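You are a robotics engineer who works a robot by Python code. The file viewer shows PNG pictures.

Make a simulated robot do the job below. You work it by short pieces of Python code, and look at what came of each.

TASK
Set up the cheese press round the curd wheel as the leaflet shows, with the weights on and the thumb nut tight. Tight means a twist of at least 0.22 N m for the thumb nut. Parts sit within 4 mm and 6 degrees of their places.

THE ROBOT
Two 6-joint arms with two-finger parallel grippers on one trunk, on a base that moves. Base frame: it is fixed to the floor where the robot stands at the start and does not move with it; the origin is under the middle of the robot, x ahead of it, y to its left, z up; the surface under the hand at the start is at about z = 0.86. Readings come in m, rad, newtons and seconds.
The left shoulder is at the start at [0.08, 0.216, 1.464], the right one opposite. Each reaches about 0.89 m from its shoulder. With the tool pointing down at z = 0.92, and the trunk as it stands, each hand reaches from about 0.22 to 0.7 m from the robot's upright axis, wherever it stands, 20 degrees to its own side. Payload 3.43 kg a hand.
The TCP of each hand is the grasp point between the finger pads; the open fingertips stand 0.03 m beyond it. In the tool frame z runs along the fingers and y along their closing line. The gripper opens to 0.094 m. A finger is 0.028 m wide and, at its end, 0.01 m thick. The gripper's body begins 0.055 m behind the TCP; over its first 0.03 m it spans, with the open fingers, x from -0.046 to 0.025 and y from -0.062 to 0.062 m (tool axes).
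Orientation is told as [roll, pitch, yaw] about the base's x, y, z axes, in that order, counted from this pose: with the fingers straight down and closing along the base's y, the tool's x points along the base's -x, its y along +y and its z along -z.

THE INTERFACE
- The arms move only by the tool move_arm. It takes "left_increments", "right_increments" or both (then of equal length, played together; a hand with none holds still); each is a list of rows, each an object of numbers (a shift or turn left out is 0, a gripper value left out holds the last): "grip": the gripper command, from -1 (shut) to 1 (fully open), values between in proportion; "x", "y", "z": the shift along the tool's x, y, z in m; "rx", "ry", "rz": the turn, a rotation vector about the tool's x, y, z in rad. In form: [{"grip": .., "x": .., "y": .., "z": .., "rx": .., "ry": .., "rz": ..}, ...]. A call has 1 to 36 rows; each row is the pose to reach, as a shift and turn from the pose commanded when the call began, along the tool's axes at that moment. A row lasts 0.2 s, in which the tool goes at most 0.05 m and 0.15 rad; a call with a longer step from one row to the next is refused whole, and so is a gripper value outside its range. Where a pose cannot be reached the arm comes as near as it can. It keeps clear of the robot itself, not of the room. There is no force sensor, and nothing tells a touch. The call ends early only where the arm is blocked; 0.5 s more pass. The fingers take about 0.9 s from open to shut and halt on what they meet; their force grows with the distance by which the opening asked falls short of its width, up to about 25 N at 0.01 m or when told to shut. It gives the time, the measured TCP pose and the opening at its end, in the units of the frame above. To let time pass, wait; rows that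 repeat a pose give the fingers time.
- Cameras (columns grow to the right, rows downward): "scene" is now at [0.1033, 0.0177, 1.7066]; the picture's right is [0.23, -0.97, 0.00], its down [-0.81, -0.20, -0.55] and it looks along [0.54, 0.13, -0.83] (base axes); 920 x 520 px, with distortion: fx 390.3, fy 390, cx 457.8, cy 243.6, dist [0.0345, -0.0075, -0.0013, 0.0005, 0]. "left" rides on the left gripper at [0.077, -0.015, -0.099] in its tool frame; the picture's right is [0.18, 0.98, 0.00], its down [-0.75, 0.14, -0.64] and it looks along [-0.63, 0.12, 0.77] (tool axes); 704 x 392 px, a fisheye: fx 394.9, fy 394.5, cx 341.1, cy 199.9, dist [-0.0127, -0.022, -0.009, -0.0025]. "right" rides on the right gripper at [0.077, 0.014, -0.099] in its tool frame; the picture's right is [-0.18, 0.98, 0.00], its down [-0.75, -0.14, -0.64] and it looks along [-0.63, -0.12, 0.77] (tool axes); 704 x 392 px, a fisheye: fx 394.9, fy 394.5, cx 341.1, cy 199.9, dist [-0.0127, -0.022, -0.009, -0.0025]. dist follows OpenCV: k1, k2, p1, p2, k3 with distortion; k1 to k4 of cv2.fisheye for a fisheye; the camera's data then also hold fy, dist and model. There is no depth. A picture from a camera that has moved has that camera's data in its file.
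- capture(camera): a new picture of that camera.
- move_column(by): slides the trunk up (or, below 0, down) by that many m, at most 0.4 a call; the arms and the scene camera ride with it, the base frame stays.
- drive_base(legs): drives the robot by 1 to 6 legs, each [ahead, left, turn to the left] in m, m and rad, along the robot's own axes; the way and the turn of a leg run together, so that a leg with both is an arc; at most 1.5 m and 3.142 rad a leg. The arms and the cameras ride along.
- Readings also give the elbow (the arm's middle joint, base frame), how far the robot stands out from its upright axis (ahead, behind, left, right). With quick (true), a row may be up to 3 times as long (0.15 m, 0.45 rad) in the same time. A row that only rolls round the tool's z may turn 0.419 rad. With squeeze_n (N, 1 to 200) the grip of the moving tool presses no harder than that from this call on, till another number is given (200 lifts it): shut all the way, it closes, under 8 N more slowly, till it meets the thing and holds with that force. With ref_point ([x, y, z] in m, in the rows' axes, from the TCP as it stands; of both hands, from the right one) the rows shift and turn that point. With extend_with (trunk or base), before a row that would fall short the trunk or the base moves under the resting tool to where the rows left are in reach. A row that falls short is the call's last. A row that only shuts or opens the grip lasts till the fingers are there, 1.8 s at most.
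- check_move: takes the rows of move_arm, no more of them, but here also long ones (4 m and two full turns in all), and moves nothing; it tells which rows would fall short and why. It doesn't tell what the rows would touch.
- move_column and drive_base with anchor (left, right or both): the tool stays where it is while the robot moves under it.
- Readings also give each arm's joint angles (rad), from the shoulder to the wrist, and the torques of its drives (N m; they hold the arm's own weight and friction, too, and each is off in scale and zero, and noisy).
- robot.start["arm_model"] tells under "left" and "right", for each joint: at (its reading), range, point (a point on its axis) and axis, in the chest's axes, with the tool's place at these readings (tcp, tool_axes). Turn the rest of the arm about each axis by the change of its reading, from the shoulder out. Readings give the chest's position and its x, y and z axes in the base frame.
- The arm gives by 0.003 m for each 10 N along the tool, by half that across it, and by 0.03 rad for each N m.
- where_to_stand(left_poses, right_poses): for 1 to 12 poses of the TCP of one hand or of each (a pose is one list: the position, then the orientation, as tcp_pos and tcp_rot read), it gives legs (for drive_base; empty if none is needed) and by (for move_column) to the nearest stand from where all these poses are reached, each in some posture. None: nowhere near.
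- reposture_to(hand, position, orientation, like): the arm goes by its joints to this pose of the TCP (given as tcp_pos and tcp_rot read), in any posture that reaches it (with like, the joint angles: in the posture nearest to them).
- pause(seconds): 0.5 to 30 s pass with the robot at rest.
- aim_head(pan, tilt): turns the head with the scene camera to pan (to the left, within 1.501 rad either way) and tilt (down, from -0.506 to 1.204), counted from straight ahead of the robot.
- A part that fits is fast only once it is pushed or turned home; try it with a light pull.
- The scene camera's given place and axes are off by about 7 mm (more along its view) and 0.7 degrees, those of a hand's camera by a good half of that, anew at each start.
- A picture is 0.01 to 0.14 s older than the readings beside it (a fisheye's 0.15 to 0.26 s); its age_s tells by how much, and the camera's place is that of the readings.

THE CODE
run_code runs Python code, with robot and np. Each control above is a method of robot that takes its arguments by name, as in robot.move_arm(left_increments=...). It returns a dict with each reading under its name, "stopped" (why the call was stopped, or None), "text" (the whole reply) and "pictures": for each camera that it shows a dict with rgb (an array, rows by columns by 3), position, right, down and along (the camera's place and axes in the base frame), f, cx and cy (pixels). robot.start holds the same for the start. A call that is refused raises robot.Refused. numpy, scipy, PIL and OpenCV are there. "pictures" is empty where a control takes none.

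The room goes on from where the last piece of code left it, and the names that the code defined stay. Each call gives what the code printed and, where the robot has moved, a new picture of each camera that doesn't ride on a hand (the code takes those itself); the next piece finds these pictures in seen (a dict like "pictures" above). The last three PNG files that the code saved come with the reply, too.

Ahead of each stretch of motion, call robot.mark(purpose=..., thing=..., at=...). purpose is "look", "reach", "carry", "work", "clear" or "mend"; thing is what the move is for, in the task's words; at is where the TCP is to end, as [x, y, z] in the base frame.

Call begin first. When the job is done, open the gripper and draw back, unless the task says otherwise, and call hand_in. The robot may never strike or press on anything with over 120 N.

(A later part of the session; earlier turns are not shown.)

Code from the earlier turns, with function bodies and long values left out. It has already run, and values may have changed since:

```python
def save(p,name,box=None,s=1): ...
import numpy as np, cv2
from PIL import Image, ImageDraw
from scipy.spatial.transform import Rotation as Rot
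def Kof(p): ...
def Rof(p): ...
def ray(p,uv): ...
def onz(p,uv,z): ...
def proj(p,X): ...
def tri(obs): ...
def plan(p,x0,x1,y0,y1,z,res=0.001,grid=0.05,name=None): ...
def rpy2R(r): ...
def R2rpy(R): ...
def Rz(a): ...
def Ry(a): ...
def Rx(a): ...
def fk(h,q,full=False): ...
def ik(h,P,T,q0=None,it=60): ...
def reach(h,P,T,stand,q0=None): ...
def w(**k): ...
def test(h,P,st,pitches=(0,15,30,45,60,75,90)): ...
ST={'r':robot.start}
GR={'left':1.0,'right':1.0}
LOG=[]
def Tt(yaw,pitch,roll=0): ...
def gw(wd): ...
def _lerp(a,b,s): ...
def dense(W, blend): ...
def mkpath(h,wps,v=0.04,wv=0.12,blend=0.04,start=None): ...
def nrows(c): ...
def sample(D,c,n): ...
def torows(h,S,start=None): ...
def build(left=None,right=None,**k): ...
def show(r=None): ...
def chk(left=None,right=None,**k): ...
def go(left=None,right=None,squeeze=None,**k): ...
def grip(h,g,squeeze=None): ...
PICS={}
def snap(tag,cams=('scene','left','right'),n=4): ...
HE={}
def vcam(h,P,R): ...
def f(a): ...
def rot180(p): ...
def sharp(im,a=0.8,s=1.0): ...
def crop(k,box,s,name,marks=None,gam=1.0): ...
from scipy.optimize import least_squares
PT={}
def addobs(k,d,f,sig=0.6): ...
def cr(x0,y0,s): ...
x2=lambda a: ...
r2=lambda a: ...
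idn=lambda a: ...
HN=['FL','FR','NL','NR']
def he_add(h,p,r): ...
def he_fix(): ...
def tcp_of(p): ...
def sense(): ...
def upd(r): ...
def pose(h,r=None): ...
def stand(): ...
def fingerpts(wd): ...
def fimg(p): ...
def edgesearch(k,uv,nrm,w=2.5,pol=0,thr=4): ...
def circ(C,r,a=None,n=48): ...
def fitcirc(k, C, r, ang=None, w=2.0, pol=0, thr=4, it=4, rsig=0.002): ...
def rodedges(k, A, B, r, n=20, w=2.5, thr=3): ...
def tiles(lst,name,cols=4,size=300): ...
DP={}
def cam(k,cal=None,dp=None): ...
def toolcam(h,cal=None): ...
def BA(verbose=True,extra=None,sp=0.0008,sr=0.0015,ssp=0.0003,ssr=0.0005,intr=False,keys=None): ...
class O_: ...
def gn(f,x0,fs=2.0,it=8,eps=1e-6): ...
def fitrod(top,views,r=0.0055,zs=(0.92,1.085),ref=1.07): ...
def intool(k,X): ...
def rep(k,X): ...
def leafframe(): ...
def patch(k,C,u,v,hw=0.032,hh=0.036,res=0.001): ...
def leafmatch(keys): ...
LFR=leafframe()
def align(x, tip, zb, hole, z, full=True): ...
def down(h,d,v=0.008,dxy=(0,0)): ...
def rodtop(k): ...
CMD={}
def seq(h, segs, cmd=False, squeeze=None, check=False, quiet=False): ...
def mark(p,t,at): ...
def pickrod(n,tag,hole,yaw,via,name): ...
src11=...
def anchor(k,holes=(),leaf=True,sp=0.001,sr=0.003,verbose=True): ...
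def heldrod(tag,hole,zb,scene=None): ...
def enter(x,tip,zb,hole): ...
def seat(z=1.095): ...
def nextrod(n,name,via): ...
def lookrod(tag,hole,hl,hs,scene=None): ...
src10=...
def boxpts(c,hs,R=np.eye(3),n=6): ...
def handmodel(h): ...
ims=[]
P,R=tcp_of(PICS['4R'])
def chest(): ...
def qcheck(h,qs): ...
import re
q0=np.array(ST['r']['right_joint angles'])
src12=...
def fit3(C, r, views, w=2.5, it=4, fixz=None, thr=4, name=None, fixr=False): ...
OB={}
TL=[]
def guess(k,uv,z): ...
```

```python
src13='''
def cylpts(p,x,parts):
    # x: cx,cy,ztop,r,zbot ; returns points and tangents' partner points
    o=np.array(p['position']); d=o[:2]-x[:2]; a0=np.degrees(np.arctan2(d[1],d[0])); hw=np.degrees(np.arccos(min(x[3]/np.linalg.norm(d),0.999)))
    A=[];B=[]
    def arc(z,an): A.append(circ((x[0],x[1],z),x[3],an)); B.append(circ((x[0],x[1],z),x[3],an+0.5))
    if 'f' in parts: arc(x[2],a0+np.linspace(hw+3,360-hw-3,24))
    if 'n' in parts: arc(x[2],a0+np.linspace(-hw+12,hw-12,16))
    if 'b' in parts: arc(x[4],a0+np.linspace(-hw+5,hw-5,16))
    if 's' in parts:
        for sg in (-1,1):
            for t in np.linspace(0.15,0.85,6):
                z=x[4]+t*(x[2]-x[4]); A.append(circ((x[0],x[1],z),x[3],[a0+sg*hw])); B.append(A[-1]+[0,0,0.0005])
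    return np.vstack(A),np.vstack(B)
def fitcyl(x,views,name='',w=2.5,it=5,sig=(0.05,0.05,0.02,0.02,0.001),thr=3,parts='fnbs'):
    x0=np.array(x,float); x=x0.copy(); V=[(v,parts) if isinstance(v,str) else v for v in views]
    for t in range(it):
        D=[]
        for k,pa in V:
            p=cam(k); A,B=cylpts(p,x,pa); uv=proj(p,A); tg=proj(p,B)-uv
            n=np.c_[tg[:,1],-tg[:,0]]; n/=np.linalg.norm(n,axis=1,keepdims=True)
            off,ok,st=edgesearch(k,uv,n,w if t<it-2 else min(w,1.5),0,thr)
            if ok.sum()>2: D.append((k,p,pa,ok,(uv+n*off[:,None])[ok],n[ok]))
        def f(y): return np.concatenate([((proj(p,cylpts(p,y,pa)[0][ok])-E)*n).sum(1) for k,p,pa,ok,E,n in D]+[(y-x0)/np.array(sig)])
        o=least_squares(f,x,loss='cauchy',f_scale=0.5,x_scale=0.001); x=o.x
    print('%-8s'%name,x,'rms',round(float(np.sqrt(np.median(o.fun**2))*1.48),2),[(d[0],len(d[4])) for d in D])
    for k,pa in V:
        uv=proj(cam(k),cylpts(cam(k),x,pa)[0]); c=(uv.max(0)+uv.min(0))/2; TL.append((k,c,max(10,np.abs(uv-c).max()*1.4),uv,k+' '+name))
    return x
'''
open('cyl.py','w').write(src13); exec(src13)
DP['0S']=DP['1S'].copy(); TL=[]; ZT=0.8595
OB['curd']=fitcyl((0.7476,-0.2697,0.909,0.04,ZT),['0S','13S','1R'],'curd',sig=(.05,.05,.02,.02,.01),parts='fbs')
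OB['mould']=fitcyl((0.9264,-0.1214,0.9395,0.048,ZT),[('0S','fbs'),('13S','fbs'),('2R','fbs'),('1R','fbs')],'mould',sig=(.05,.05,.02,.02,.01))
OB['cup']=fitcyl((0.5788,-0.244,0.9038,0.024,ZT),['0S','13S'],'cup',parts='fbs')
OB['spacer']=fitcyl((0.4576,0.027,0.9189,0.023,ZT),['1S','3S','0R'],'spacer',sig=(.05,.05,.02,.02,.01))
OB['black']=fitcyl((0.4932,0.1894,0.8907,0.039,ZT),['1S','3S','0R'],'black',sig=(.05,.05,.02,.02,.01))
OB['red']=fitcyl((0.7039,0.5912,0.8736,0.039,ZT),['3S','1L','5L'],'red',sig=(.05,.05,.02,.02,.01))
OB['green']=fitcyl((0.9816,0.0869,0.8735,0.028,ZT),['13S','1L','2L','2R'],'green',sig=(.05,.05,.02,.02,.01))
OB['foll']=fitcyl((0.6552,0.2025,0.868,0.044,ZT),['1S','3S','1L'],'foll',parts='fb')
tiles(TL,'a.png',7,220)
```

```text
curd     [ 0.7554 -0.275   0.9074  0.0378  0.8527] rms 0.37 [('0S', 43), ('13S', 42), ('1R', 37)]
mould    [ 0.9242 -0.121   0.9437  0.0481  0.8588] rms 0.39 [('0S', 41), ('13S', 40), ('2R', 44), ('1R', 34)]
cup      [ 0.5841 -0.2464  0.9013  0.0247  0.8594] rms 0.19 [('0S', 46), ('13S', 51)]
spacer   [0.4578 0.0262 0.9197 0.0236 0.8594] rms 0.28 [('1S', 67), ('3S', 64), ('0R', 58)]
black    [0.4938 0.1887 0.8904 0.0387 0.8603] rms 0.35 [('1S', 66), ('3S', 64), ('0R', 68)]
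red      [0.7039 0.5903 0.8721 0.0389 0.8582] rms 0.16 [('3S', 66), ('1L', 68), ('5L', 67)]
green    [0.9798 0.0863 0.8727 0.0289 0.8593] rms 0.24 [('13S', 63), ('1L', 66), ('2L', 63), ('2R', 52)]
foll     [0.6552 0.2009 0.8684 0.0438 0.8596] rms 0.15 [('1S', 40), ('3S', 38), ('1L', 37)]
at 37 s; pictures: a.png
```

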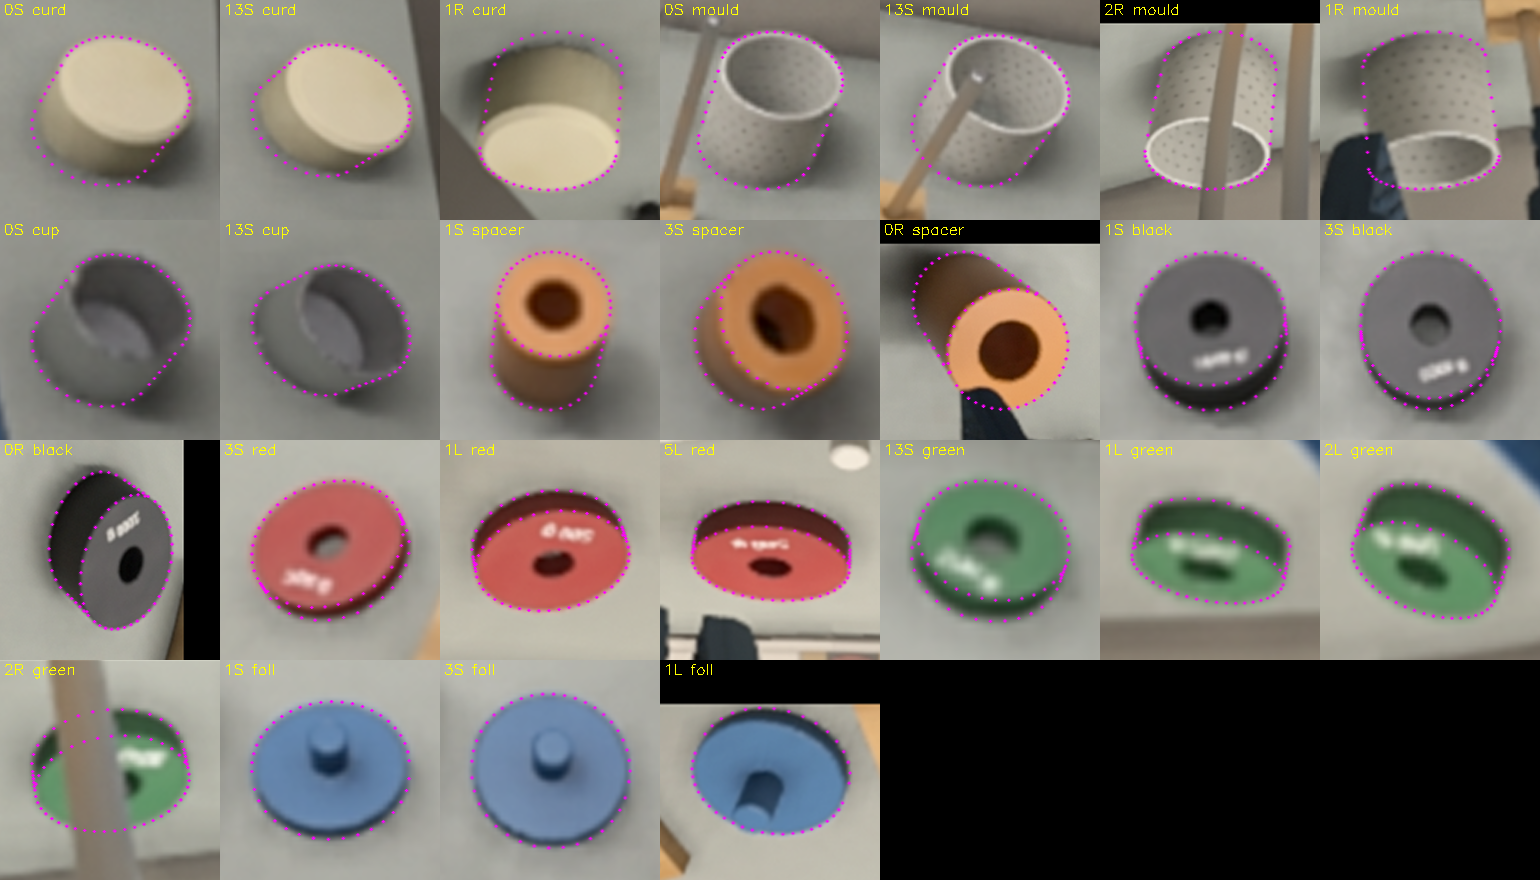

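```python
src14='''
ZT=0.859; ZB=0.9156; RTOP=1.120
PC=np.mean([PT[n] for n in HN],0)
def sdcyl(X,c):
    dr=np.hypot(X[:,0]-c[0],X[:,1]-c[1])-c[3]; dz=np.maximum(X[:,2]-c[2],c[4]-X[:,2])
    return np.minimum(np.maximum(dr,dz),0)+np.hypot(np.maximum(dr,0),np.maximum(dz,0))
def sdbox(X,c,hs,R=np.eye(3)):
    d=np.abs((X-c)@R)-hs; return np.minimum(d.max(1),0)+np.linalg.norm(np.maximum(d,0),axis=1)
WORLD={}
for n in HN: WORLD['r'+n]=('c',(PT[n][0],PT[n][1],RTOP,0.0075,ZB))
WORLD['base']=('b',np.r_[PC[:2],0.887],np.array([0.089,0.105,0.0286]),Rz(0.0127))
WORLD['table']=('b',np.array([0.73,0.8,0.8]),np.array([0.335,1.155,0.059]),np.eye(3))
WORLD['wall']=('b',np.array([1.26,0,1]),np.array([0.2,3,2]),np.eye(3))
c_,u_,v_=LFR; WORLD['leaflet']=('b',c_,np.array([0.217,0.155,0.004]),np.c_[u_,v_,np.cross(u_,v_)])
WORLD['rack']=('b',np.array([0.803,0.013,0.879]),np.array([0.028,0.086,0.021]),np.eye(3))
WORLD['board']=('b',np.array([0.6375,0.004,0.866]),np.array([0.088,0.105,0.008]),Rz(0.097))
WORLD['spindle']=('c',(0.6375,0.004,0.957,0.01,0.87))
for n in ('curd','mould','cup','spacer','black','red','green','foll'): WORLD[n]=('c',tuple(OB[n]))
WORLD['knob']=('c',(0.6552,0.201,0.896,0.01,0.86)); WORLD['nut']=('c',(0.882,0.037,0.876,0.02,0.86))
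for n,xy in dict(bushA=(0.753,0.33),bushB=(0.908,-0.267),bushC=(0.48,-0.131),bushD=(0.467,-0.217)).items(): WORLD[n]=('c',(*xy,0.884,0.014,0.86))
WORLD['tray']=('b',np.array([0.912,0.228,0.868]),np.array([0.06,0.064,0.009]),Rz(0.08)); WORLD['plate']=('b',np.array([0.55,0.59,0.874]),np.array([0.056,0.056,0.015]),Rz(0.08))
def surf(c,hs,R=np.eye(3),d=0.008):
    g=[np.linspace(-h_,h_,max(2,int(2*h_/d)+1)) for h_ in hs]; X=np.stack(np.meshgrid(*g),-1).reshape(-1,3)
    return np.array(c)+X[(np.abs(X)>np.array(hs)-1e-9).any(1)]@R.T
HM={}
for h in HE:
    t,M=HE[h]; A=[surf((0,0,-0.079),(0.025,0.049,0.024)),surf((-0.036,0,-0.095),(0.012,0.021,0.016)),surf(t+M@[0,0,-0.013],(0.013,0.013,0.013),M)]
    X=np.vstack(A); r=np.zeros(len(X)); br=np.linspace(t+M@[0,0,-0.02],[0.03,0,-0.135],6)
    HM[h]=(np.vstack([X,br,[[0,0,z] for z in (-0.125,-0.15,-0.175,-0.205)]]),np.r_[r,[0.01]*6,[0.037,0.036,0.036,0.041]])
def fingers(wd):
    return np.vstack([surf((0,s*(wd/2+0.0055),0.021),(0.0135,0.005,0.009)) for s in (-1,1)]+[surf((0,s*(wd/2+0.007),-0.021),(0.015,0.009,0.034)) for s in (-1,1)])
def clear(h,P,R,st,q0=None,wd=0.094,held=None,skip=(),nofing=('table','base')):
    q,e,mg=reach(h,P,R,st,q0); p,T,pts,ax=fk(h,q,True); Rc=Rz(st[2]); pts=pts@Rc.T+[st[0],st[1],st[3]]
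    arm=np.r_[np.linspace(pts[1],pts[3],10),np.linspace(pts[3],pts[5],16)]; ra=np.r_[[0.055]*10,np.linspace(0.047,0.038,16)]
    X=np.r_[np.array(P)+HM[h][0]@R.T,arm]; r=np.r_[HM[h][1],ra]; n0=len(X); F=np.array(P)+fingers(wd)@R.T
    if held is not None: F=np.r_[F,np.array(P)+held@R.T]
    best=(9,'')
    for n,o in WORLD.items():
        if n in skip: continue
        Y,rr=(X,r) if n in nofing else (np.r_[X,F],np.r_[r,np.zeros(len(F))])
        d=(sdcyl(Y,o[1]) if o[0]=='c' else sdbox(Y,*o[1:]))-rr; i=d.argmin()
        if d[i]<best[0]: best=(d[i],n+':'+('hand' if i<len(HM[h][1]) else 'arm' if i<n0 else 'fing/held'))
    yaw=np.degrees(-q[0] if h=='right' else q[0]); inw=yaw if h=='right' else -yaw
    selfok=inw<53 and not (q[1]<-0.25 and inw<-15)
    return dict(q=q,e=e,mg=mg,clr=best[0],who=best[1],selfok=selfok,yaw=yaw)
def seedq(h,P,R,st):
    sh=np.array(st[:2])+Rz(st[2])[:2,:2]@[0.08,0.216 if h=='left' else -0.216]; W=np.array(P)-R[:,2]*0.205
    a=np.arctan2(W[1]-sh[1],W[0]-sh[0]); ty=np.arctan2(-R[0,1],R[1,1]); d=(ty-a+np.pi)%(2*np.pi)-np.pi; a=(a-st[2]+np.pi)%(2*np.pi)-np.pi
    return np.array([a if h=='left' else -a,0.4,0,1.5,0,-1.6,np.clip(d,-2.9,2.9)])
def ev(h,P,R,st,**k):
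    o=clear(h,P,R,st,seedq(h,P,R,st),**k); o['ok']=o['e']<1e-3 and o['mg']>0.04 and o['selfok']; return o
'''
open('coll.py','w').write(src14); exec(src14)
cx,cy=PC[:2]; print(PC)
KEY=[('NL',  'right',(0.5315,0.479,1.097),Tt(66,36),0.016,('rNL','rNR')),('NLhi','right',(0.5315,0.479,1.16),Tt(66,36),0.016,('rNL','rNR')),
('rod4','right',(0.801,-0.046,1.073),Tt(1,36),0.02,()),('NRhi','right',(0.534,0.309,1.16),Tt(58,36),0.016,('rNR',)),
('cupP','right',(0.584,-0.246,0.90),Tt(0,0),0.07,('cup',)),('cupS','right',(0.475,0.393,0.905),Tt(0,0),0.07,()),
('trayP','right',(0.853,0.224,0.893),Tt(-85,0),0.02,('tray',)),('trayHi','right',(0.6,0.335,1.165),Tt(0,0),0.004,()),('trayS','right',(0.6,0.335,0.95),Tt(0,0),0.004,()),
('curdP','right',(0.753,-0.273,0.905),Tt(0,0),0.094,('curd',)),('curdHi','right',(cx,cy,1.18),Tt(0,0),0.08,()),('curdS','right',(cx,cy,0.97),Tt(0,0),0.094,()),
('mouldP','right',(0.878,-0.121,0.95),Tt(90,0),0.03,('mould',)),('nutP','right',(0.882,0.037,0.892),Tt(10,0),0.06,('nut',)),('nutS','right',(cx,cy,1.145),Tt(50,0),0.06,()),
('greenP','right',(0.98,0.086,0.892),Tt(14,25),0.08,('green',)),('bushB','right',(0.908,-0.267,0.897),Tt(-15,15),0.05,('bushB',)),('spacer','right',(0.458,0.026,0.92),Tt(30,0),0.07,('spacer',)),
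('plateP','left',(0.505,0.545,0.90),Tt(45,15),0.03,('plate',)),('redP','left',(0.704,0.59,0.892),Tt(26,20),0.094,('red',)),('blackP','left',(0.494,0.189,0.895),Tt(-15,15),0.094,('black',)),('wHi','left',(cx,cy,1.18),Tt(10,15),0.08,())]
for bs in [(0.14,0.07,30),(0.14,0.10,28),(0.15,0.06,35),(0.16,0.08,25)]:
    print(bs)
    for nm,h,P,R,wd,sk in KEY:
        o=[(z,ev(h,P,R,(bs[0],bs[1],np.radians(bs[2]),z),wd=wd,skip=sk)) for z in (1.509,1.464,1.41,1.36,1.31,1.26,1.2)]
        print('  %-7s'%nm,'yaw %3.0f'%o[0][1]['yaw'],' '.join('%.2f:%2.0f'%(z,a['clr']*1000) for z,a in o if a['ok']),[a['who'] for z,a in o if a['ok']][:1])
```

```text
[0.6006 0.3947 0.9156]
(0.14, 0.07, 30)
  NL      yaw  40 1.51:99 1.46:99 1.41:99 1.36:99 1.31:99 1.26:79 ['rFL:fing/held']
  NLhi    yaw  40 1.51:104 1.46:104 1.41:104 1.36:104 1.31:104 ['rFL:fing/held']
  rod4    yaw -25 1.51:126 1.46:126 1.41:107 1.36:67 1.31:42 ['mould:fing/held']
  NRhi    yaw  32 1.51:101 1.46:101 ['rFR:fing/held']
  cupP    yaw -62 1.51:87 1.46:87 1.41:87 ['board:fing/held']
  cupS    yaw  41 1.51:36 1.46:35 1.41:35 1.36:35 ['rNR:arm']
  trayP   yaw  -1  []
  trayHi  yaw  26  []
  trayS   yaw  26 1.51:14 1.46: 7 1.41: 0 ['rNR:arm']
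  curdP   yaw -54 1.51:101 1.46:101 1.41:101 1.36:98 ['table:hand']
  curdHi  yaw  29  []
  curdS   yaw  29 1.51:32 1.46:17 1.41:-1 1.36:-18 ['rNR:arm']
  mouldP  yaw -35  []
  nutP    yaw -19 1.46:28 1.41:28 1.36:28 1.31:28 1.26:23 ['rack:fing/held']
  nutS    yaw  29  []
  greenP  yaw -16 1.41:27 1.36:27 1.31:27 1.26:26 1.20:-17 ['tray:fing/held']
  bushB   yaw -48 1.46:48 1.41:48 1.36:48 1.31:48 1.26:48 1.20:31 ['mould:hand']
  spacer  yaw   6 1.51:60 1.46:60 1.41:60 ['board:fing/held']
  plateP  yaw  -0 1.51: 9 1.46: 9 1.41: 9 1.36: 9 1.31: 9 ['rNL:hand']
  redP    yaw  -4 1.41:-12 1.36:-24 1.31:-24 1.26:-24 1.20:-24 ['rNL:arm']
  blackP  yaw -45 1.51:49 1.46:49 1.41:49 1.36:49 1.31:49 ['board:fing/held']
  wHi     yaw -19  []
(0.14, 0.1, 28)
  NL      yaw  40 1.51:99 1.46:99 1.41:99 1.36:99 1.31:98 ['rFL:fing/held']
  NLhi    yaw  40 1.51:104 1.46:104 1.41:104 1.36:104 ['rFL:fing/held']
  rod4    yaw -27 1.51:126 1.46:126 1.41:101 1.36:61 1.31:34 ['mould:fing/held']
  NRhi    yaw  31 1.51:101 1.46:101 ['rFR:fing/held']
  cupP    yaw -63 1.51:87 1.46:87 1.41:87 ['board:fing/held']
  cupS    yaw  42 1.51:37 1.46:37 1.41:37 1.36:37 ['rNR:arm']
  trayP   yaw  -1  []
  trayHi  yaw  25  []
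  trayS   yaw  25 1.51:11 1.46: 4 1.41:-3 ['rNR:arm']
  curdP   yaw -54 1.51:101 1.46:101 1.41:101 1.36:101 ['table:hand']
  curdHi  yaw  29  []
  curdS   yaw  29 1.51:28 1.46:12 1.41:-7 ['rNR:arm']
  mouldP  yaw -35  []
  nutP    yaw -19 1.46:28 1.41:28 1.36:28 1.31:28 1.26:23 ['rack:fing/held']
  nutS    yaw  29  []
  greenP  yaw -17 1.41:27 1.36:27 1.31:27 1.26:27 1.20:-16 ['tray:fing/held']
  bushB   yaw -48 1.41:48 1.36:48 1.31:48 1.26:48 1.20:46 ['mould:hand']
  spacer  yaw   0 1.51:60 1.46:60 1.41:60 ['board:fing/held']
  plateP  yaw  -1 1.51: 9 1.46: 9 1.41: 9 1.36: 9 1.31: 9 ['rNL:hand']
  redP    yaw  -4 1.41:-18 1.36:-19 1.31:-19 1.26:-18 1.20:-19 ['rNL:arm']
  blackP  yaw -49 1.51:49 1.46:49 1.41:49 1.36:49 1.31:49 ['board:fing/held']
  wHi     yaw -21  []
(0.15, 0.06, 35)
  NL      yaw  37 1.51:99 1.46:99 1.41:99 1.36:99 1.31:97 ['rFL:fing/held']
  NLhi    yaw  37 1.51:104 1.46:104 1.41:104 1.36:104 ['rFL:fing/held']
  rod4    yaw -31 1.51:126 1.46:126 1.41:100 1.36:60 ['mould:fing/held']
  NRhi    yaw  30 1.51:101 1.46:101 ['rFR:fing/held']
  cupP    yaw -71 1.51:87 1.46:87 1.41:87 ['board:fing/held']
  cupS    yaw  39 1.51:33 1.46:33 1.41:33 1.36:33 ['rNR:arm']
  trayP   yaw  -7  []
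  trayHi  yaw  22  []
  trayS   yaw  22 1.51:14 1.46: 7 1.41: 1 ['rNR:arm']
  curdP   yaw -61 1.51:101 1.46:101 1.41:101 1.36:90 ['table:hand']
  curdHi  yaw  26  []
  curdS   yaw  26 1.51:28 1.46:13 1.41:-5 ['rNR:arm']
  mouldP  yaw -40  []
  nutP    yaw -24 1.46:28 1.41:28 1.36:28 1.31:28 ['rack:fing/held']
  nutS    yaw  26  []
  greenP  yaw -21 1.41:27 1.36:27 1.31:27 1.26: 6 1.20:-34 ['tray:fing/held']
  bushB   yaw -54 1.46:48 1.41:48 1.36:48 1.31:48 1.26:48 1.20:24 ['mould:hand']
  spacer  yaw   4 1.51:60 1.46:60 1.41:60 ['board:fing/held']
  plateP  yaw  -4 1.51: 9 1.46: 9 1.41: 9 1.36: 9 1.31: 9 ['rNL:hand']
  redP    yaw  -8 1.36:-25 1.31:-26 1.26:-26 1.20:-25 ['rNL:arm']
  blackP  yaw -48 1.51:49 1.46:49 1.41:49 1.36:49 1.31:49 ['board:fing/held']
  wHi     yaw -22  []
(0.16, 0.08, 25)
  NL      yaw  46 1.51:99 1.46:99 1.41:99 1.36:99 1.31:99 1.26:80 ['rFL:fing/held']
  NLhi    yaw  46 1.51:104 1.46:104 1.41:104 1.36:104 1.31:104 ['rFL:fing/held']
  rod4    yaw -20 1.51:126 1.46:126 1.41:107 1.36:68 ['mould:fing/held']
  NRhi    yaw  38 1.51:101 1.46:101 ['rFR:fing/held']
  cupP    yaw -57 1.51:87 1.46:87 1.41:87 ['board:fing/held']
  cupS    yaw  47 1.51:35 1.46:34 1.41:34 1.36:34 ['rNR:arm']
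  trayP   yaw   5  []
  trayHi  yaw  31  []
  trayS   yaw  31 1.51:15 1.46: 8 1.41: 1 ['rNR:arm']
  curdP   yaw -49 1.51:101 1.46:101 1.41:101 1.36:94 ['table:hand']
  curdHi  yaw  35  []
  curdS   yaw  35 1.51:33 1.46:17 1.41:-1 1.36:-17 ['rNR:arm']
  mouldP  yaw -29  []
  nutP    yaw -13 1.46:28 1.41:28 1.36:28 1.31:28 1.26:20 ['rack:fing/held']
  nutS    yaw  35  []
  greenP  yaw -11 1.41:27 1.36:27 1.31:27 1.26:22 1.20:-21 ['tray:fing/held']
  bushB   yaw -43 1.46:48 1.41:48 1.36:48 1.31:48 1.26:48 1.20:25 ['mould:hand']
  spacer  yaw  14 1.51:60 1.46:60 1.41:60 ['board:fing/held']
  plateP  yaw   6 1.51: 9 1.46: 9 1.41: 9 1.36: 9 1.31: 9 ['rNL:hand']
  redP    yaw   2 1.46:-14 1.41:-25 1.36:-25 1.31:-25 1.26:-25 1.20:-27 ['rNL:arm']
  blackP  yaw -44 1.51:49 1.46:49 1.41:49 1.36:49 1.31:49 ['board:fing/held']
  wHi     yaw -14  []
at 37 s; pictures: none, as the robot has not moved
```

```python
src14=src14.replace("np.clip(d,-2.9,2.9)])","np.clip(d if h=='left' else -d,-2.9,2.9)])"); exec(src14)
def tilt(R,bearing,deg): return Rz(np.radians(bearing))@Ry(-np.radians(deg))@Rz(-np.radians(bearing))@R
K2=[k for k in KEY if k[0] in ('trayP','trayS','curdS','mouldP','nutS','greenP','cupP','cupS','NRhi','spacer','plateP')]+[('trayHi','right',(0.6,0.335,1.17),tilt(Tt(0,0),55,10),0.004,()),('curdHi','right',(cx,cy,1.18),tilt(Tt(0,0),58,8),0.08,()),('nutHi','right',(cx,cy,1.168),Tt(50,0),0.06,()),('wHi','left',(cx,cy,1.18),Tt(10,22),0.08,())]
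for bs in [(0.14,0.06,28),(0.13,0.05,27)]:
    print(bs)
    for nm,h,P,R,wd,sk in K2:
        o=[(z,ev(h,P,R,(bs[0],bs[1],np.radians(bs[2]),z),wd=wd,skip=sk)) for z in (1.509,1.464,1.41,1.36,1.31,1.26,1.2)]
        print('  %-7s'%nm,'yaw %3.0f'%o[0][1]['yaw'],' '.join('%.2f:%2.0f(%.2f)'%(z,a['clr']*1000,a['mg']) for z,a in o if a['ok']),[a['who'] for z,a in o if a['ok']][:1])
th=np.radians(28); st=stand(); d=Rz(-st[2])[:2,:2]@(np.array([0.135,0.055])-st[:2]); t_=th-st[2]
V=np.array([[np.sin(t_),-(1-np.cos(t_))],[1-np.cos(t_),np.sin(t_)]])/t_; leg=np.linalg.solve(V,d); print(leg,t_)
```

```text
(0.14, 0.06, 28)
  NRhi    yaw  34 1.51:101(0.37) 1.46:101(0.22) 1.41:101(0.04) ['rFR:fing/held']
  cupP    yaw -57 1.51:87(0.45) 1.46:87(0.30) 1.41:87(0.13) ['board:fing/held']
  cupS    yaw  43 1.51:36(0.64) 1.46:35(0.47) 1.41:35(0.29) 1.36:35(0.15) ['rNR:arm']
  trayP   yaw   2 1.36:51(0.40) 1.31:51(0.38) 1.26:51(0.22) 1.20:41(0.08) ['leaflet:hand']
  trayS   yaw  28 1.51:15(0.48) 1.46: 9(0.33) 1.41: 2(0.17) ['rFR:hand']
  curdS   yaw  31 1.51:38(0.56) 1.46:22(0.39) 1.41: 4(0.22) 1.36:-13(0.09) ['rNR:arm']
  mouldP  yaw -31 1.51:45(0.61) 1.46:45(0.46) 1.41:45(0.28) 1.36:45(0.14) ['rack:fing/held']
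  nutS    yaw  31  []
  greenP  yaw -13 1.36:27(0.62) 1.31:27(0.78) 1.26:27(0.63) 1.20:-8(0.48) ['tray:fing/held']
  spacer  yaw  11 1.51:60(0.46) 1.46:60(0.32) 1.41:60(0.14) ['board:fing/held']
  plateP  yaw   4 1.51: 9(0.77) 1.46: 9(0.63) 1.41: 9(0.46) 1.36: 9(0.31) 1.31: 9(0.16) ['rNL:hand']
  trayHi  yaw  28  []
  curdHi  yaw  31  []
  nutHi   yaw  31  []
  wHi     yaw -15 1.51:59(0.09) ['rFR:fing/held']
(0.13, 0.05, 27)
  NRhi    yaw  34 1.51:101(0.38) 1.46:101(0.24) 1.41:101(0.07) ['rFR:fing/held']
  cupP    yaw -53 1.51:87(0.45) 1.46:87(0.30) 1.41:87(0.13) ['board:fing/held']
  cupS    yaw  44 1.51:37(0.68) 1.46:36(0.51) 1.41:36(0.33) 1.36:36(0.18) ['rNR:arm']
  trayP   yaw   4 1.31:51(0.43) 1.26:51(0.31) 1.20:51(0.15) ['leaflet:hand']
  trayS   yaw  29 1.51:15(0.52) 1.46:10(0.37) 1.41: 3(0.20) 1.36:-2(0.06) ['rFR:hand']
  curdS   yaw  32 1.51:45(0.54) 1.46:28(0.45) 1.41: 9(0.27) 1.36:-7(0.13) ['rNR:arm']
  mouldP  yaw -28 1.51:45(0.43) 1.46:45(0.51) 1.41:45(0.32) 1.36:45(0.17) 1.31:45(0.04) ['rack:fing/held']
  nutS    yaw  32 1.51:55(0.07) ['rNL:fing/held']
  greenP  yaw -11 1.36:27(0.33) 1.31:27(0.68) 1.26:27(0.69) 1.20: 8(0.53) ['tray:fing/held']
  spacer  yaw  13 1.51:60(0.44) 1.46:60(0.30) 1.41:60(0.12) ['board:fing/held']
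  plateP  yaw   5 1.51: 9(0.78) 1.46: 9(0.64) 1.41: 9(0.47) 1.36: 9(0.32) 1.31: 9(0.17) ['rNL:hand']
  trayHi  yaw  29  []
  curdHi  yaw  32 1.51:63(0.05) ['rFR:fing/held']
  nutHi   yaw  32  []
  wHi     yaw -13 1.51:59(0.10) ['rFR:fing/held']
[-0.0877 -0.0775] 0.4872921914730779
at 37 s; pictures: none, as the robot has not moved
```

```python
src14=src14.replace("arm=np.r_[np.linspace(pts[1],pts[3],10),np.linspace(pts[3],pts[5],16)]; ra=np.r_[[0.055]*10,np.linspace(0.047,0.038,16)]",
 "arm=np.r_[np.linspace(pts[1],pts[3],10),np.linspace(pts[3],pts[4],4),np.linspace(pts[4],pts[5],16)]; ra=np.r_[[0.055]*10,[0.047]*4,np.linspace(0.041,0.038,16)]"); exec(src14)
r=ST['r']; c,C=chest(); p,T,pts,ax=fk('right',r['right_joint angles'],True); pts=pts@C.T+c
k='13S'; M=[]
for X,rr in zip(np.linspace(pts[4],pts[5],8),np.linspace(0.041,0.038,8)):
    s=np.cross(X-cam(k)['position'],pts[5]-pts[4]); s/=np.linalg.norm(s); M+=[X+s*rr,X-s*rr]
crop(k,(360,230,600,500),4,'a.png',proj(cam(k),M))
for bs in [(0.135,0.055,28),(0.12,0.05,25),(0.15,0.03,25)]:
    st=(bs[0],bs[1],np.radians(bs[2]),1.509); print(bs)
    for x in (0.58,0.6,0.62):
        print(x,[(pt,round(o['clr']*1000),o['who'],o['ok']) for pt in (-5,0,5,10) for o in [ev('right',(x,0.335,0.953),Tt(0,pt),st,wd=0.004)]])
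    print([(t_,ev('right',(0.6,0.335,1.17),tilt(Tt(0,0),55,t_),st,wd=0.004)['ok']) for t_ in (10,15,20,25)],ev('right',(cx,cy,0.97),Tt(0,0),st)['clr'])
```

```text
(0.135, 0.055, 28)
0.58 [(-5, 12, 'rNR:arm', True), (0, 4, 'rNR:arm', True), (5, -2, 'rNR:hand', True), (10, -12, 'rNR:hand', True)]
0.6 [(-5, 5, 'rFR:hand', True), (0, 13, 'rNR:arm', True), (5, 5, 'rNR:arm', True), (10, -3, 'rNR:arm', True)]
0.62 [(-5, -4, 'rFR:hand', True), (0, -4, 'rFR:hand', True), (5, 2, 'rFR:hand', True), (10, 4, 'rNR:arm', True)]
[(10, np.False_), (15, np.False_), (20, True), (25, True)] 0.031386402016146224
(0.12, 0.05, 25)
0.58 [(-5, 14, 'rNR:arm', True), (0, 6, 'rNR:arm', True), (5, -2, 'rNR:hand', True), (10, -12, 'rNR:hand', True)]
0.6 [(-5, 5, 'rFR:hand', True), (0, 15, 'rFR:hand', True), (5, 7, 'rNR:arm', True), (10, -1, 'rNR:arm', True)]
0.62 [(-5, -4, 'rFR:hand', True), (0, -4, 'rFR:hand', True), (5, 2, 'rFR:hand', True), (10, 6, 'rNR:arm', True)]
[(10, np.False_), (15, True), (20, True), (25, True)] 0.04845994683617332
(0.15, 0.03, 25)
0.58 [(-5, 16, 'rNR:hand', True), (0, 8, 'rNR:arm', True), (5, -2, 'rNR:hand', True), (10, -12, 'rNR:hand', True)]
0.6 [(-5, 5, 'rFR:hand', True), (0, 15, 'rFR:hand', True), (5, 8, 'rNR:arm', True), (10, 0, 'rNR:arm', True)]
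0.62 [(-5, -4, 'rFR:hand', True), (0, -4, 'rFR:hand', True), (5, 2, 'rFR:hand', True), (10, 7, 'rNR:arm', True)]
[(10, np.False_), (15, True), (20, True), (25, True)] 0.04845994683617332
at 37 s; pictures: a.png
```

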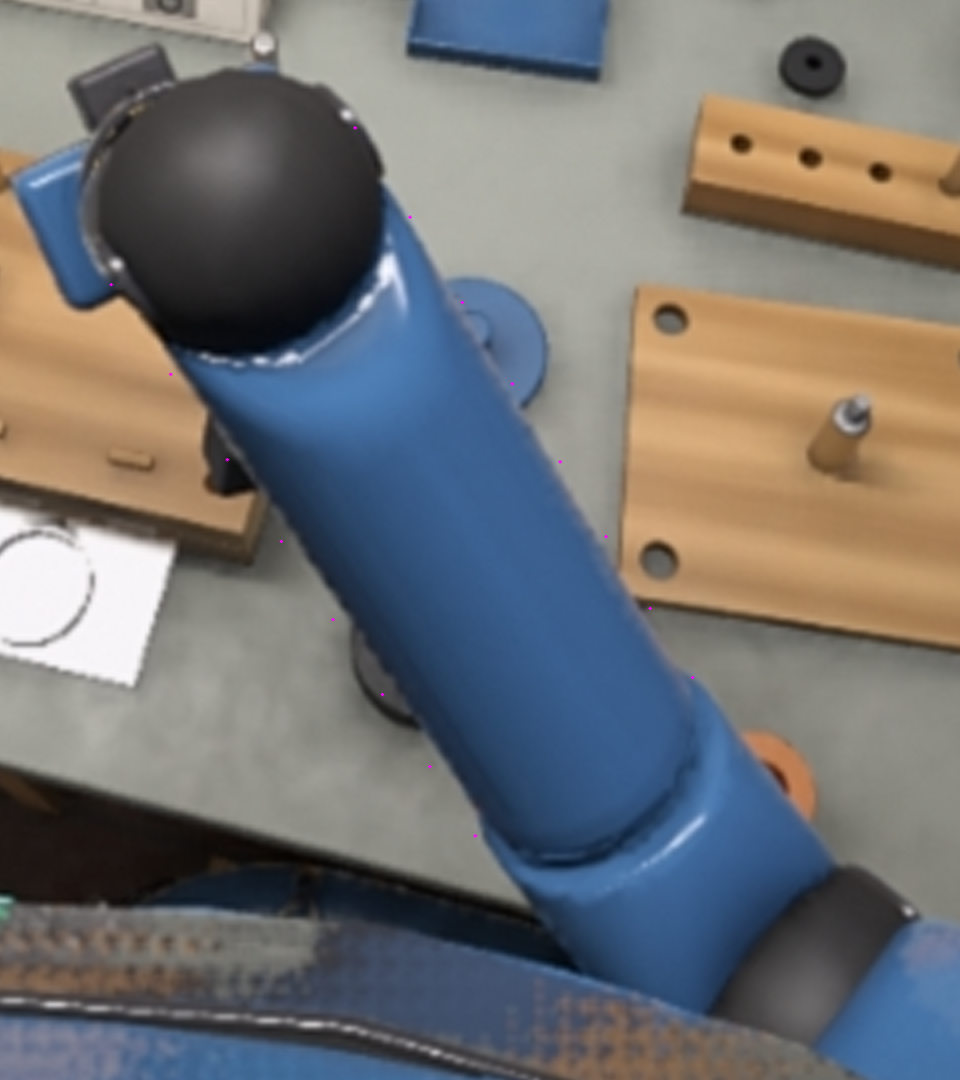

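```python
def legto(x,y,thd):
    st=stand(); d=Rz(-st[2])[:2,:2]@(np.array([x,y])-st[:2]); t_=np.radians(thd)-st[2]
    if abs(t_)<1e-3: return [float(d[0]),float(d[1]),0.0]
    V=np.array([[np.sin(t_),-(1-np.cos(t_))],[1-np.cos(t_),np.sin(t_)]])/t_; l=np.linalg.solve(V,d); return [float(l[0]),float(l[1]),float(t_)]
leg=legto(0.135,0.045,27); print(leg)
mark('carry','third rod',(0.5315,0.479,1.098))
r=upd(robot.drive_base(legs=[leg],anchor='both')); show(); print(stand(),pose('left')[0],pose('right')[0])
```

```text
[-0.08929609004301514, -0.08801642991088943, 0.4698388989531346]
t 41.2 stopped None chest [0.1356, 0.0437, 1.463]
  left [0.4955, 0.6224, 1.0212] [0.001, -0.695, -0.43] w 0.0055 q [0.508, 0.38, 0.0, 1.426, 0.688, -1.653, -1.302] elb [0.1999, 0.4127, 1.141] tq [0.42, 15.06, 0.22, 7.67, 0.73, 0.29, -0.01]
  right [0.5701, 0.3341, 1.16] [-0.006, -0.625, 0.774] w 0.0154 q [-0.635, 0.325, 0.0, 2.021, -0.204, -1.747, 0.244] elb [0.3738, 0.0246, 1.1329] tq [-0.06, 14.9, -0.37, 6.73, -0.25, 0.99, 0.0]
(0.1356, 0.0437, np.float64(0.4792105547378178), 1.463) [0.4947 0.6229 1.0206] [0.5707 0.3335 1.16  ]
at 41 s; pictures: scene
```

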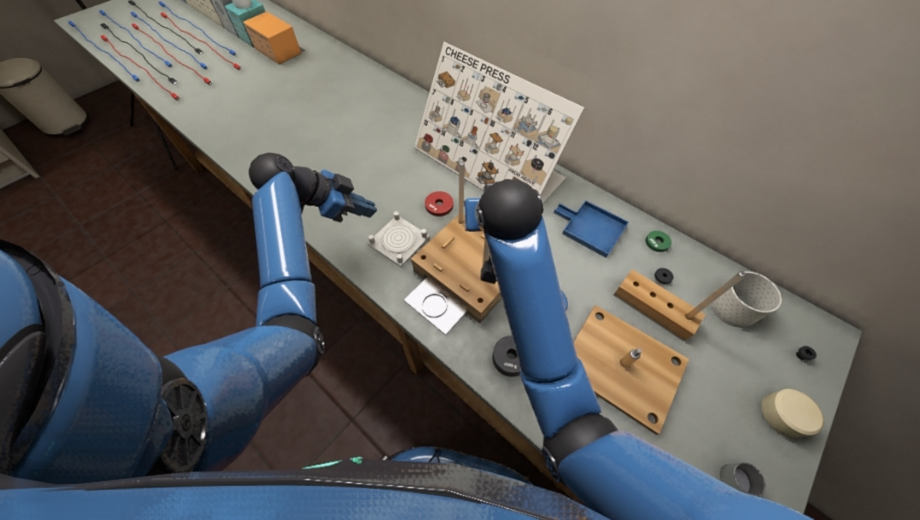

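```python
snap('14')
anchor('14S',['NL','bFL','bFR','bNR']); anchor('14L',['NL','NR','bFL']); anchor('14R')
P,R=pose('right'); x,tip,ref=heldrod('14','NL',P[2]-0.208)
a=np.r_[x[2:],1]; Qr=Rot.from_rotvec(np.cross(a,[0,0,1.])*0.7).as_matrix(); TP=Rz(np.radians(66)-np.arctan2(-R[0,1],R[1,1]))@Qr@R
tgt=np.r_[PT['NL'][:2]-[0.0005,0.001],1.1315]
seq('right',[('p',[(tgt+[0,0,0.022],TP),(tgt,TP)],dict(blend=0.02))])
x,tip,zb=lookrod('15','NL',['NR','bFL'],['bFL','bFR','bNR'])
```

```text
14S anchored on 20 ['NL', 'bFL', 'bFR', 'bNR'] [ 0.1 -0.   0.6 -0.2  0.1  0.1] res px 0.09
14L anchored on 9 ['NL', 'NR', 'bFL'] [ 1.  -0.5 -0.1 -0.4  2.8 -0.9] res px 0.07
14R anchored on 5 [] [ 0.3  0.3  0.1 -0.5  0.4 -0.8] res px 0.11
axis at TCP [1.68 1.39] tilt mrad [-8.6 -0.5] tip-hole mm [  42.71 -143.9 ] {'14L': (21, [-3.84, -0.02], 11.9), '14R': (30, [-8.11, 0.01], 11.6)}
right 6 rows t 42.8 at [0.5299 0.4771 1.1319] err mm [-1.1 -0.8  0.4] rot mrad [ 1.4 -0.6 -6. ] w 0.0154 tq [0.48, 18.97, -0.3, 7.89, -0.01, 0.85, -0.07] chest z 1.463
15L anchored on 8 ['NR', 'bFL'] [ 2.1 -1.2 -0.5 -0.5  1.7 -1.4] res px 0.09
15S anchored on 20 ['bFL', 'bFR'] [ 0.1 -0.   0.7 -0.2  0.1 -0.1] res px 0.09
15R anchored on 13 [] [ 0.3 -0.1  0.6  2.8  3.1 -2.4] res px 0.05
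axis at TCP [1.22 2.91] tilt mrad [-0.9 -0.3] tip-hole mm [-0.2   1.19] {'15L': (39, [-2.65, -0.01], 11.6), '15R': (40, [-9.67, -0.01], 11.7)}
at 43 s; pictures: scene, a.png
```

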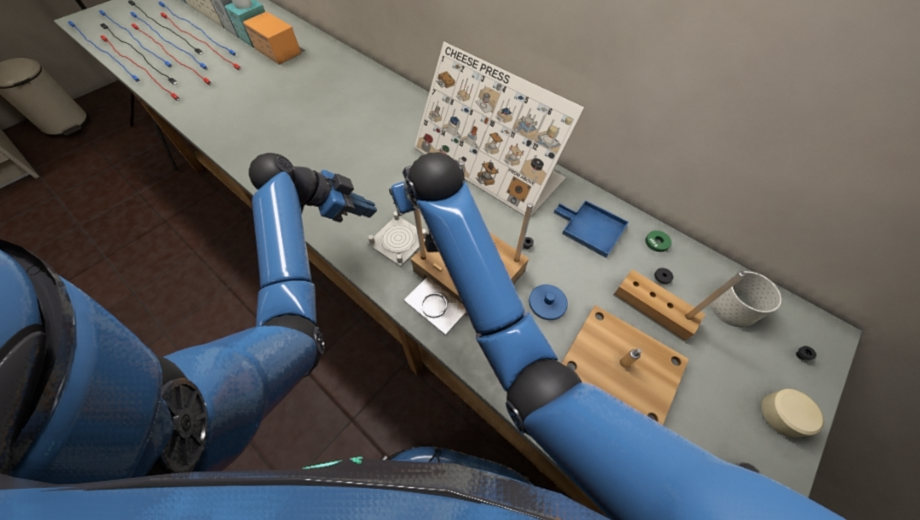

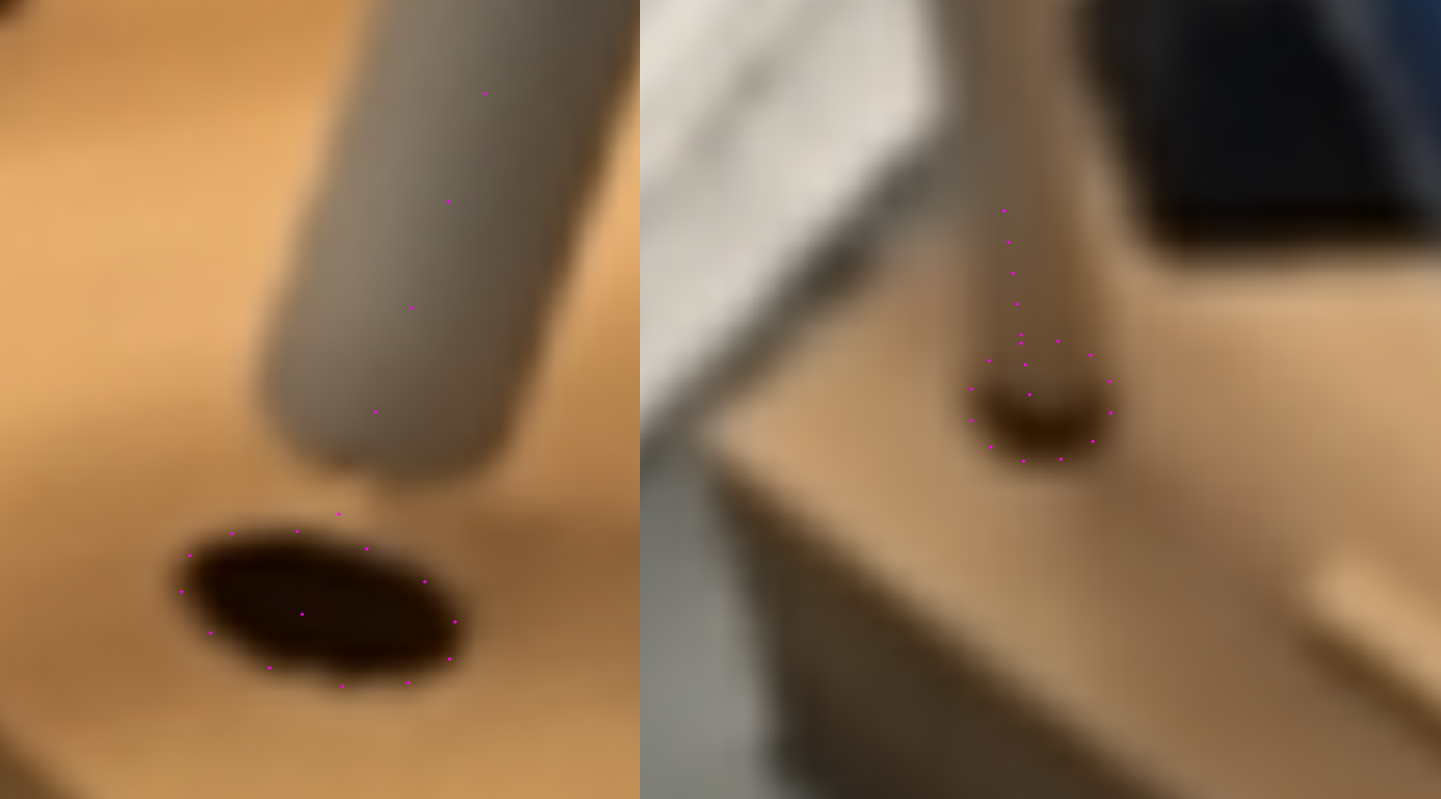

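```python
x,tip,ref=heldrod('15','NL',zb,scene=(0.004,0.08))
ok=enter(x,tip,zb,'NL')
snap('16',('right',)); print(rodtop('15R'),rodtop('16R'),ok)
if ok and abs(rodtop('15R')-rodtop('16R'))<1:
    seat(1.094); snap('16',('right',)); print(rodtop('16R'))
```

```text
axis at TCP [0.94 3.32] tilt mrad [-8.9  9.8] tip-hole mm [ 1.19 -0.5 ] {'15L': (39, [-2.23, -0.02], 11.6), '15R': (40, [1.3, -0.09], 11.7), '15S': (8, [24.85, 0.34], 12.5)}
right 4 rows t 44.1 at [0.5318 0.4774 1.1241] err mm [1.3 1.8 7.6] rot mrad [ 5.4 -6.6  1.2] w 0.0154 tq [-0.15, 9.69, -0.42, 2.52, 0.08, -0.56, 0.05] chest z 1.4638
266.03992525675903 266.452600975552 False
at 44 s; pictures: scene
```

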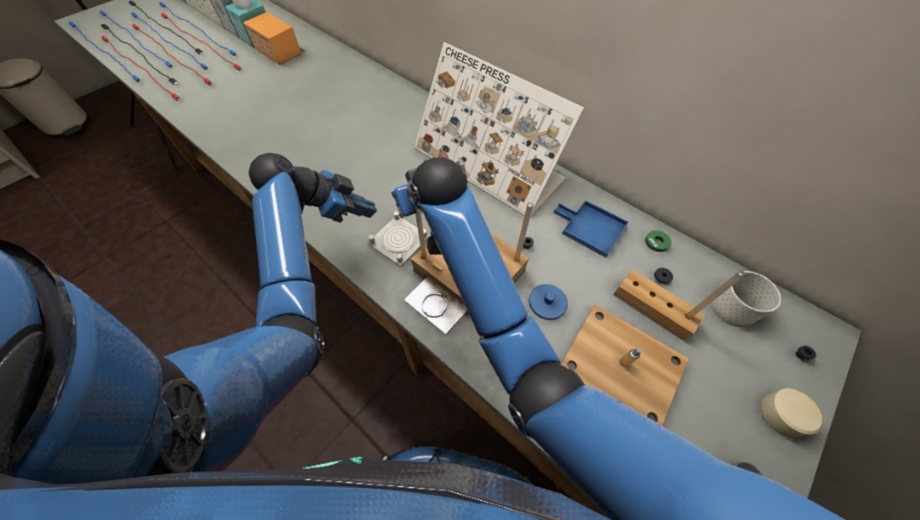

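```python
x,tip,zb=lookrod('17','NL',['NR','bFL'],['bFL','bFR','bNR'])
```

```text
17L anchored on 8 ['NR', 'bFL'] [ 1.4 -1.3  1.  -1.3  1.2 -0.8] res px 0.1
17S anchored on 20 ['bFL', 'bFR'] [ 0.1 -0.   0.6 -0.2  0.1 -0.1] res px 0.09
17R anchored on 12 [] [ 0.1 -0.3 -1.4  1.3  1.3 -2. ] res px 0.08
axis at TCP [ 0.29 -0.08] tilt mrad [  0.8 -11.9] tip-hole mm [0.49 0.82] {'17L': (34, [-0.76, -0.01], 11.6), '17R': (38, [-12.87, 0.02], 11.6)}
at 44 s; pictures: a.png
```

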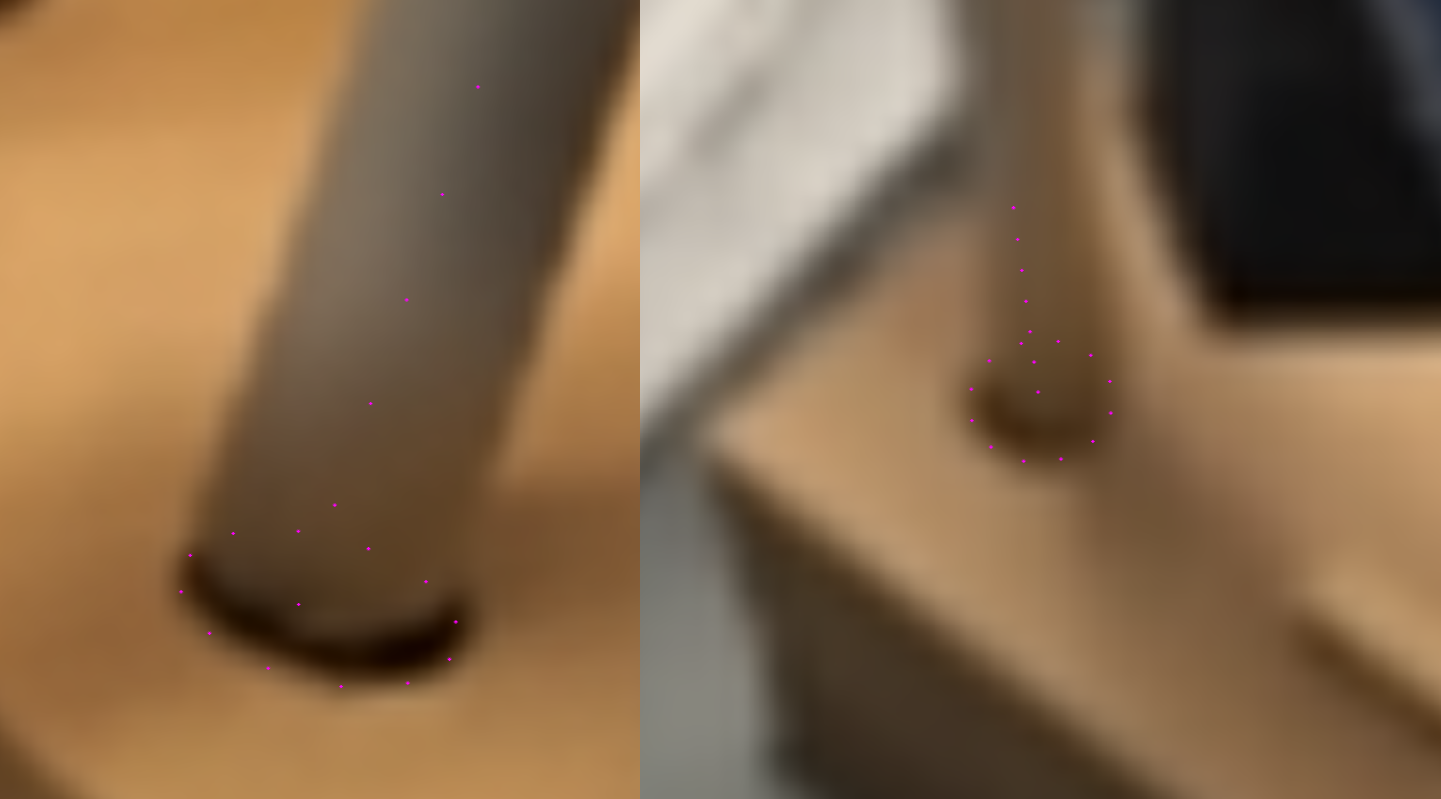

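```python
for t in ('4','5','6','7','9','10','12','13','14','15','17'):
    k=t+'L'; p=PICS[k]; o=fitcirc(k,onz(cam(k),(44.5,75.5) if int(t)<14 else proj(cam(k),PT['NR']),ZB),.0062,pol=1,w=2); r=p['r']
    print(k,p['position'],p['along'],'NR px',o and o['uv'].round(2),'pred',proj(cam(p),PT['NR']).round(2),'chest',r['chest position'],r['chest axes'][2][:2],'tcp',r['left_tcp_pos'],'S',PICS[t+'S']['position'] if t+'S' in PICS else '')
```

```text
4L [0.3818 0.66   1.0458] [ 0.9345 -0.307  -0.1802] NR px [44.95 75.21] pred [46.06 75.3 ] chest [0.2013, 0.149, 1.4644] [0.0002, 0.0001] tcp [0.4995, 0.6186, 1.0217] S [0.3035 0.1671 1.7066]
5L [0.3819 0.66   1.0458] [ 0.9345 -0.307  -0.1805] NR px [44.54 75.48] pred [45.99 75.29] chest [0.2016, 0.1491, 1.4644] [0.0004, 0.0001] tcp [0.4997, 0.6186, 1.0216] S [0.3038 0.1672 1.7065]
6L [0.3818 0.6603 1.0457] [ 0.9345 -0.307  -0.1803] NR px [44.76 75.26] pred [45.93 75.39] chest [0.2014, 0.1494, 1.4644] [0.0002, 0.0004] tcp [0.4996, 0.6189, 1.0216] S [0.3036 0.1676 1.7065]
7L [0.3819 0.6602 1.0457] [ 0.9345 -0.307  -0.1803] NR px [44.83 75.28] pred [45.9  75.36] chest [0.2015, 0.1493, 1.4644] [0.0003, 0.0003] tcp [0.4996, 0.6188, 1.0216] S 
9L [0.3813 0.6593 1.047 ] [ 0.9353 -0.3056 -0.1782] NR px [44.99 75.05] pred [46.56 73.72] chest [0.2013, 0.1506, 1.463] [0.0003, 0.0003] tcp [0.4987, 0.6197, 1.0221] S [0.3036 0.1675 1.7066]
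10L [0.383  0.6587 1.0481] [ 0.9346 -0.3064 -0.1805] NR px [44.88 75.39] pred [46.21 72.86] chest [0.2012, 0.1485, 1.4632] [0.0004, -0.0004] tcp [0.4999, 0.6196, 1.0214] S [0.3039 0.1664 1.7066]
12L [0.3814 0.6594 1.0471] [ 0.934  -0.3081 -0.1807] NR px [44.95 75.22] pred [47.43 74.42] chest [0.2002, 0.1494, 1.4629] [0.0, 0.0002] tcp [0.4987, 0.6198, 1.0209] S [0.3032 0.1673 1.7066]
13L [0.3816 0.6599 1.0468] [ 0.934  -0.3082 -0.1808] NR px [44.88 75.46] pred [47.05 74.58] chest [0.2006, 0.1505, 1.4644] [0.0002, 0.0007] tcp [0.4988, 0.6203, 1.0206] S [0.3035 0.1681 1.7065]
14L [0.3788 0.6616 1.0469] [ 0.9362 -0.2991 -0.1848] NR px [44.22 75.48] pred [45.61 75.18] chest [0.1356, 0.0437, 1.463] [0.0001, 0.0002] tcp [0.4955, 0.6224, 1.0212] S [0.2194 0.1071 1.7066]
15L [0.3789 0.6612 1.0469] [ 0.9361 -0.2992 -0.1852] NR px [44.   76.42] pred [45.7  75.29] chest [0.136, 0.0435, 1.463] [0.0004, 0.0] tcp [0.4956, 0.6221, 1.0212] S [0.2197 0.1068 1.7066]
17L [0.3762 0.6602 1.0488] [ 0.9364 -0.2978 -0.1853] NR px [45.9 75.5] pred [48.01 74.81] chest [0.1357, 0.0436, 1.4638] [-0.0007, -0.0006] tcp [0.4937, 0.6216, 1.0214] S [0.2181 0.1058 1.7068]
at 44 s; pictures: none, as the robot has not moved
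```

```python
src11=src11.replace("A.append(np.array([[0,0,y[0],y[1]]])/0.005); b.append([-(y@np.r_[x[2:],1])/0.005])","A.append(np.array([[0,0,y[0],y[1]]])/0.03); b.append([-(y@np.r_[x[2:],1])/0.03])").replace("(kR,(P[2]-0.062,P[2]-0.028),0.6)","(kR,(P[2]-0.066,P[2]-0.028),0.25)").replace("y[1],0,0]])/0.0007); b.append([-(y[:2]@(x[:2]-P[:2]))/0.0007]","y[1],0,0]])/0.002); b.append([-(y[:2]@(x[:2]-P[:2]))/0.002]")
exec(src11)
for t in ('15','17'): heldrod(t,'NL',tcp_of(PICS[t+'R'])[0][2]-0.208)
heldrod('6','FL',0.918); heldrod('10','FR',0.925)
mark('mend','third rod',(0.5315,0.479,1.098))
Pc,Rc=CMD['right']
seq('right',[('p',[(Pc+[0,0,0.0085],Rc),(Pc+[-0.0019,0.0007,0.0098],Rc)],dict(v=0.006,blend=0.001)),('w',1)],cmd=True)
x,tip,zb=lookrod('18','NL',['NR','bFL'],['bFL','bFR','bNR'])
```

```text
axis at TCP [0.92 3.19] tilt mrad [-7.   6.5] tip-hole mm [0.78 0.06] {'15L': (39, [-2.9, -0.01], 11.6), '15R': (40, [-0.83, -0.0], 11.7)}
axis at TCP [-0.2   0.31] tilt mrad [-8.8 -1.6] tip-hole mm [ 2.01 -0.93] {'17L': (34, [-0.03, 0.01], 11.7), '17R': (40, [-0.27, 0.0], 11.6)}
axis at TCP [0.75 1.88] tilt mrad [-1.6 -1.4] tip-hole mm [-0.02  0.96] {'6L': (33, [-2.55, -0.01], 11.6), '6R': (37, [-0.05, 0.0], 11.7)}
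axis at TCP [-0.22  2.13] tilt mrad [-4.4 -2.1] tip-hole mm [0.24 2.27] {'10L': (28, [-2.69, -0.02], 11.0), '10R': (38, [-0.6, -0.01], 11.6)}
right 4 rows t 45.2 at [0.5301 0.4777 1.1272] err mm [1.5 1.4 0.9] rot mrad [-0.4  0.   3.1] w 0.0154 tq [-0.12, 18.24, -0.4, 7.94, -0.06, 0.97, -0.01] chest z 1.4637
18L anchored on 8 ['NR', 'bFL'] [ 1.6 -1.2  2.   0.3  1.  -0.3] res px 0.09
18S anchored on 20 ['bFL', 'bFR'] [ 0.1 -0.   0.7 -0.2  0.2 -0.1] res px 0.09
18R anchored on 12 [] [-0.6 -0.6  0.1  2.1 -0.9 -0.8] res px 0.07
axis at TCP [1.68 1.58] tilt mrad [-3.8  1.6] tip-hole mm [1.14 0.  ] {'18L': (38, [-1.89, -0.01], 11.6), '18R': (38, [-0.49, 0.0], 11.7)}
at 45 s; pictures: scene, a.png
```

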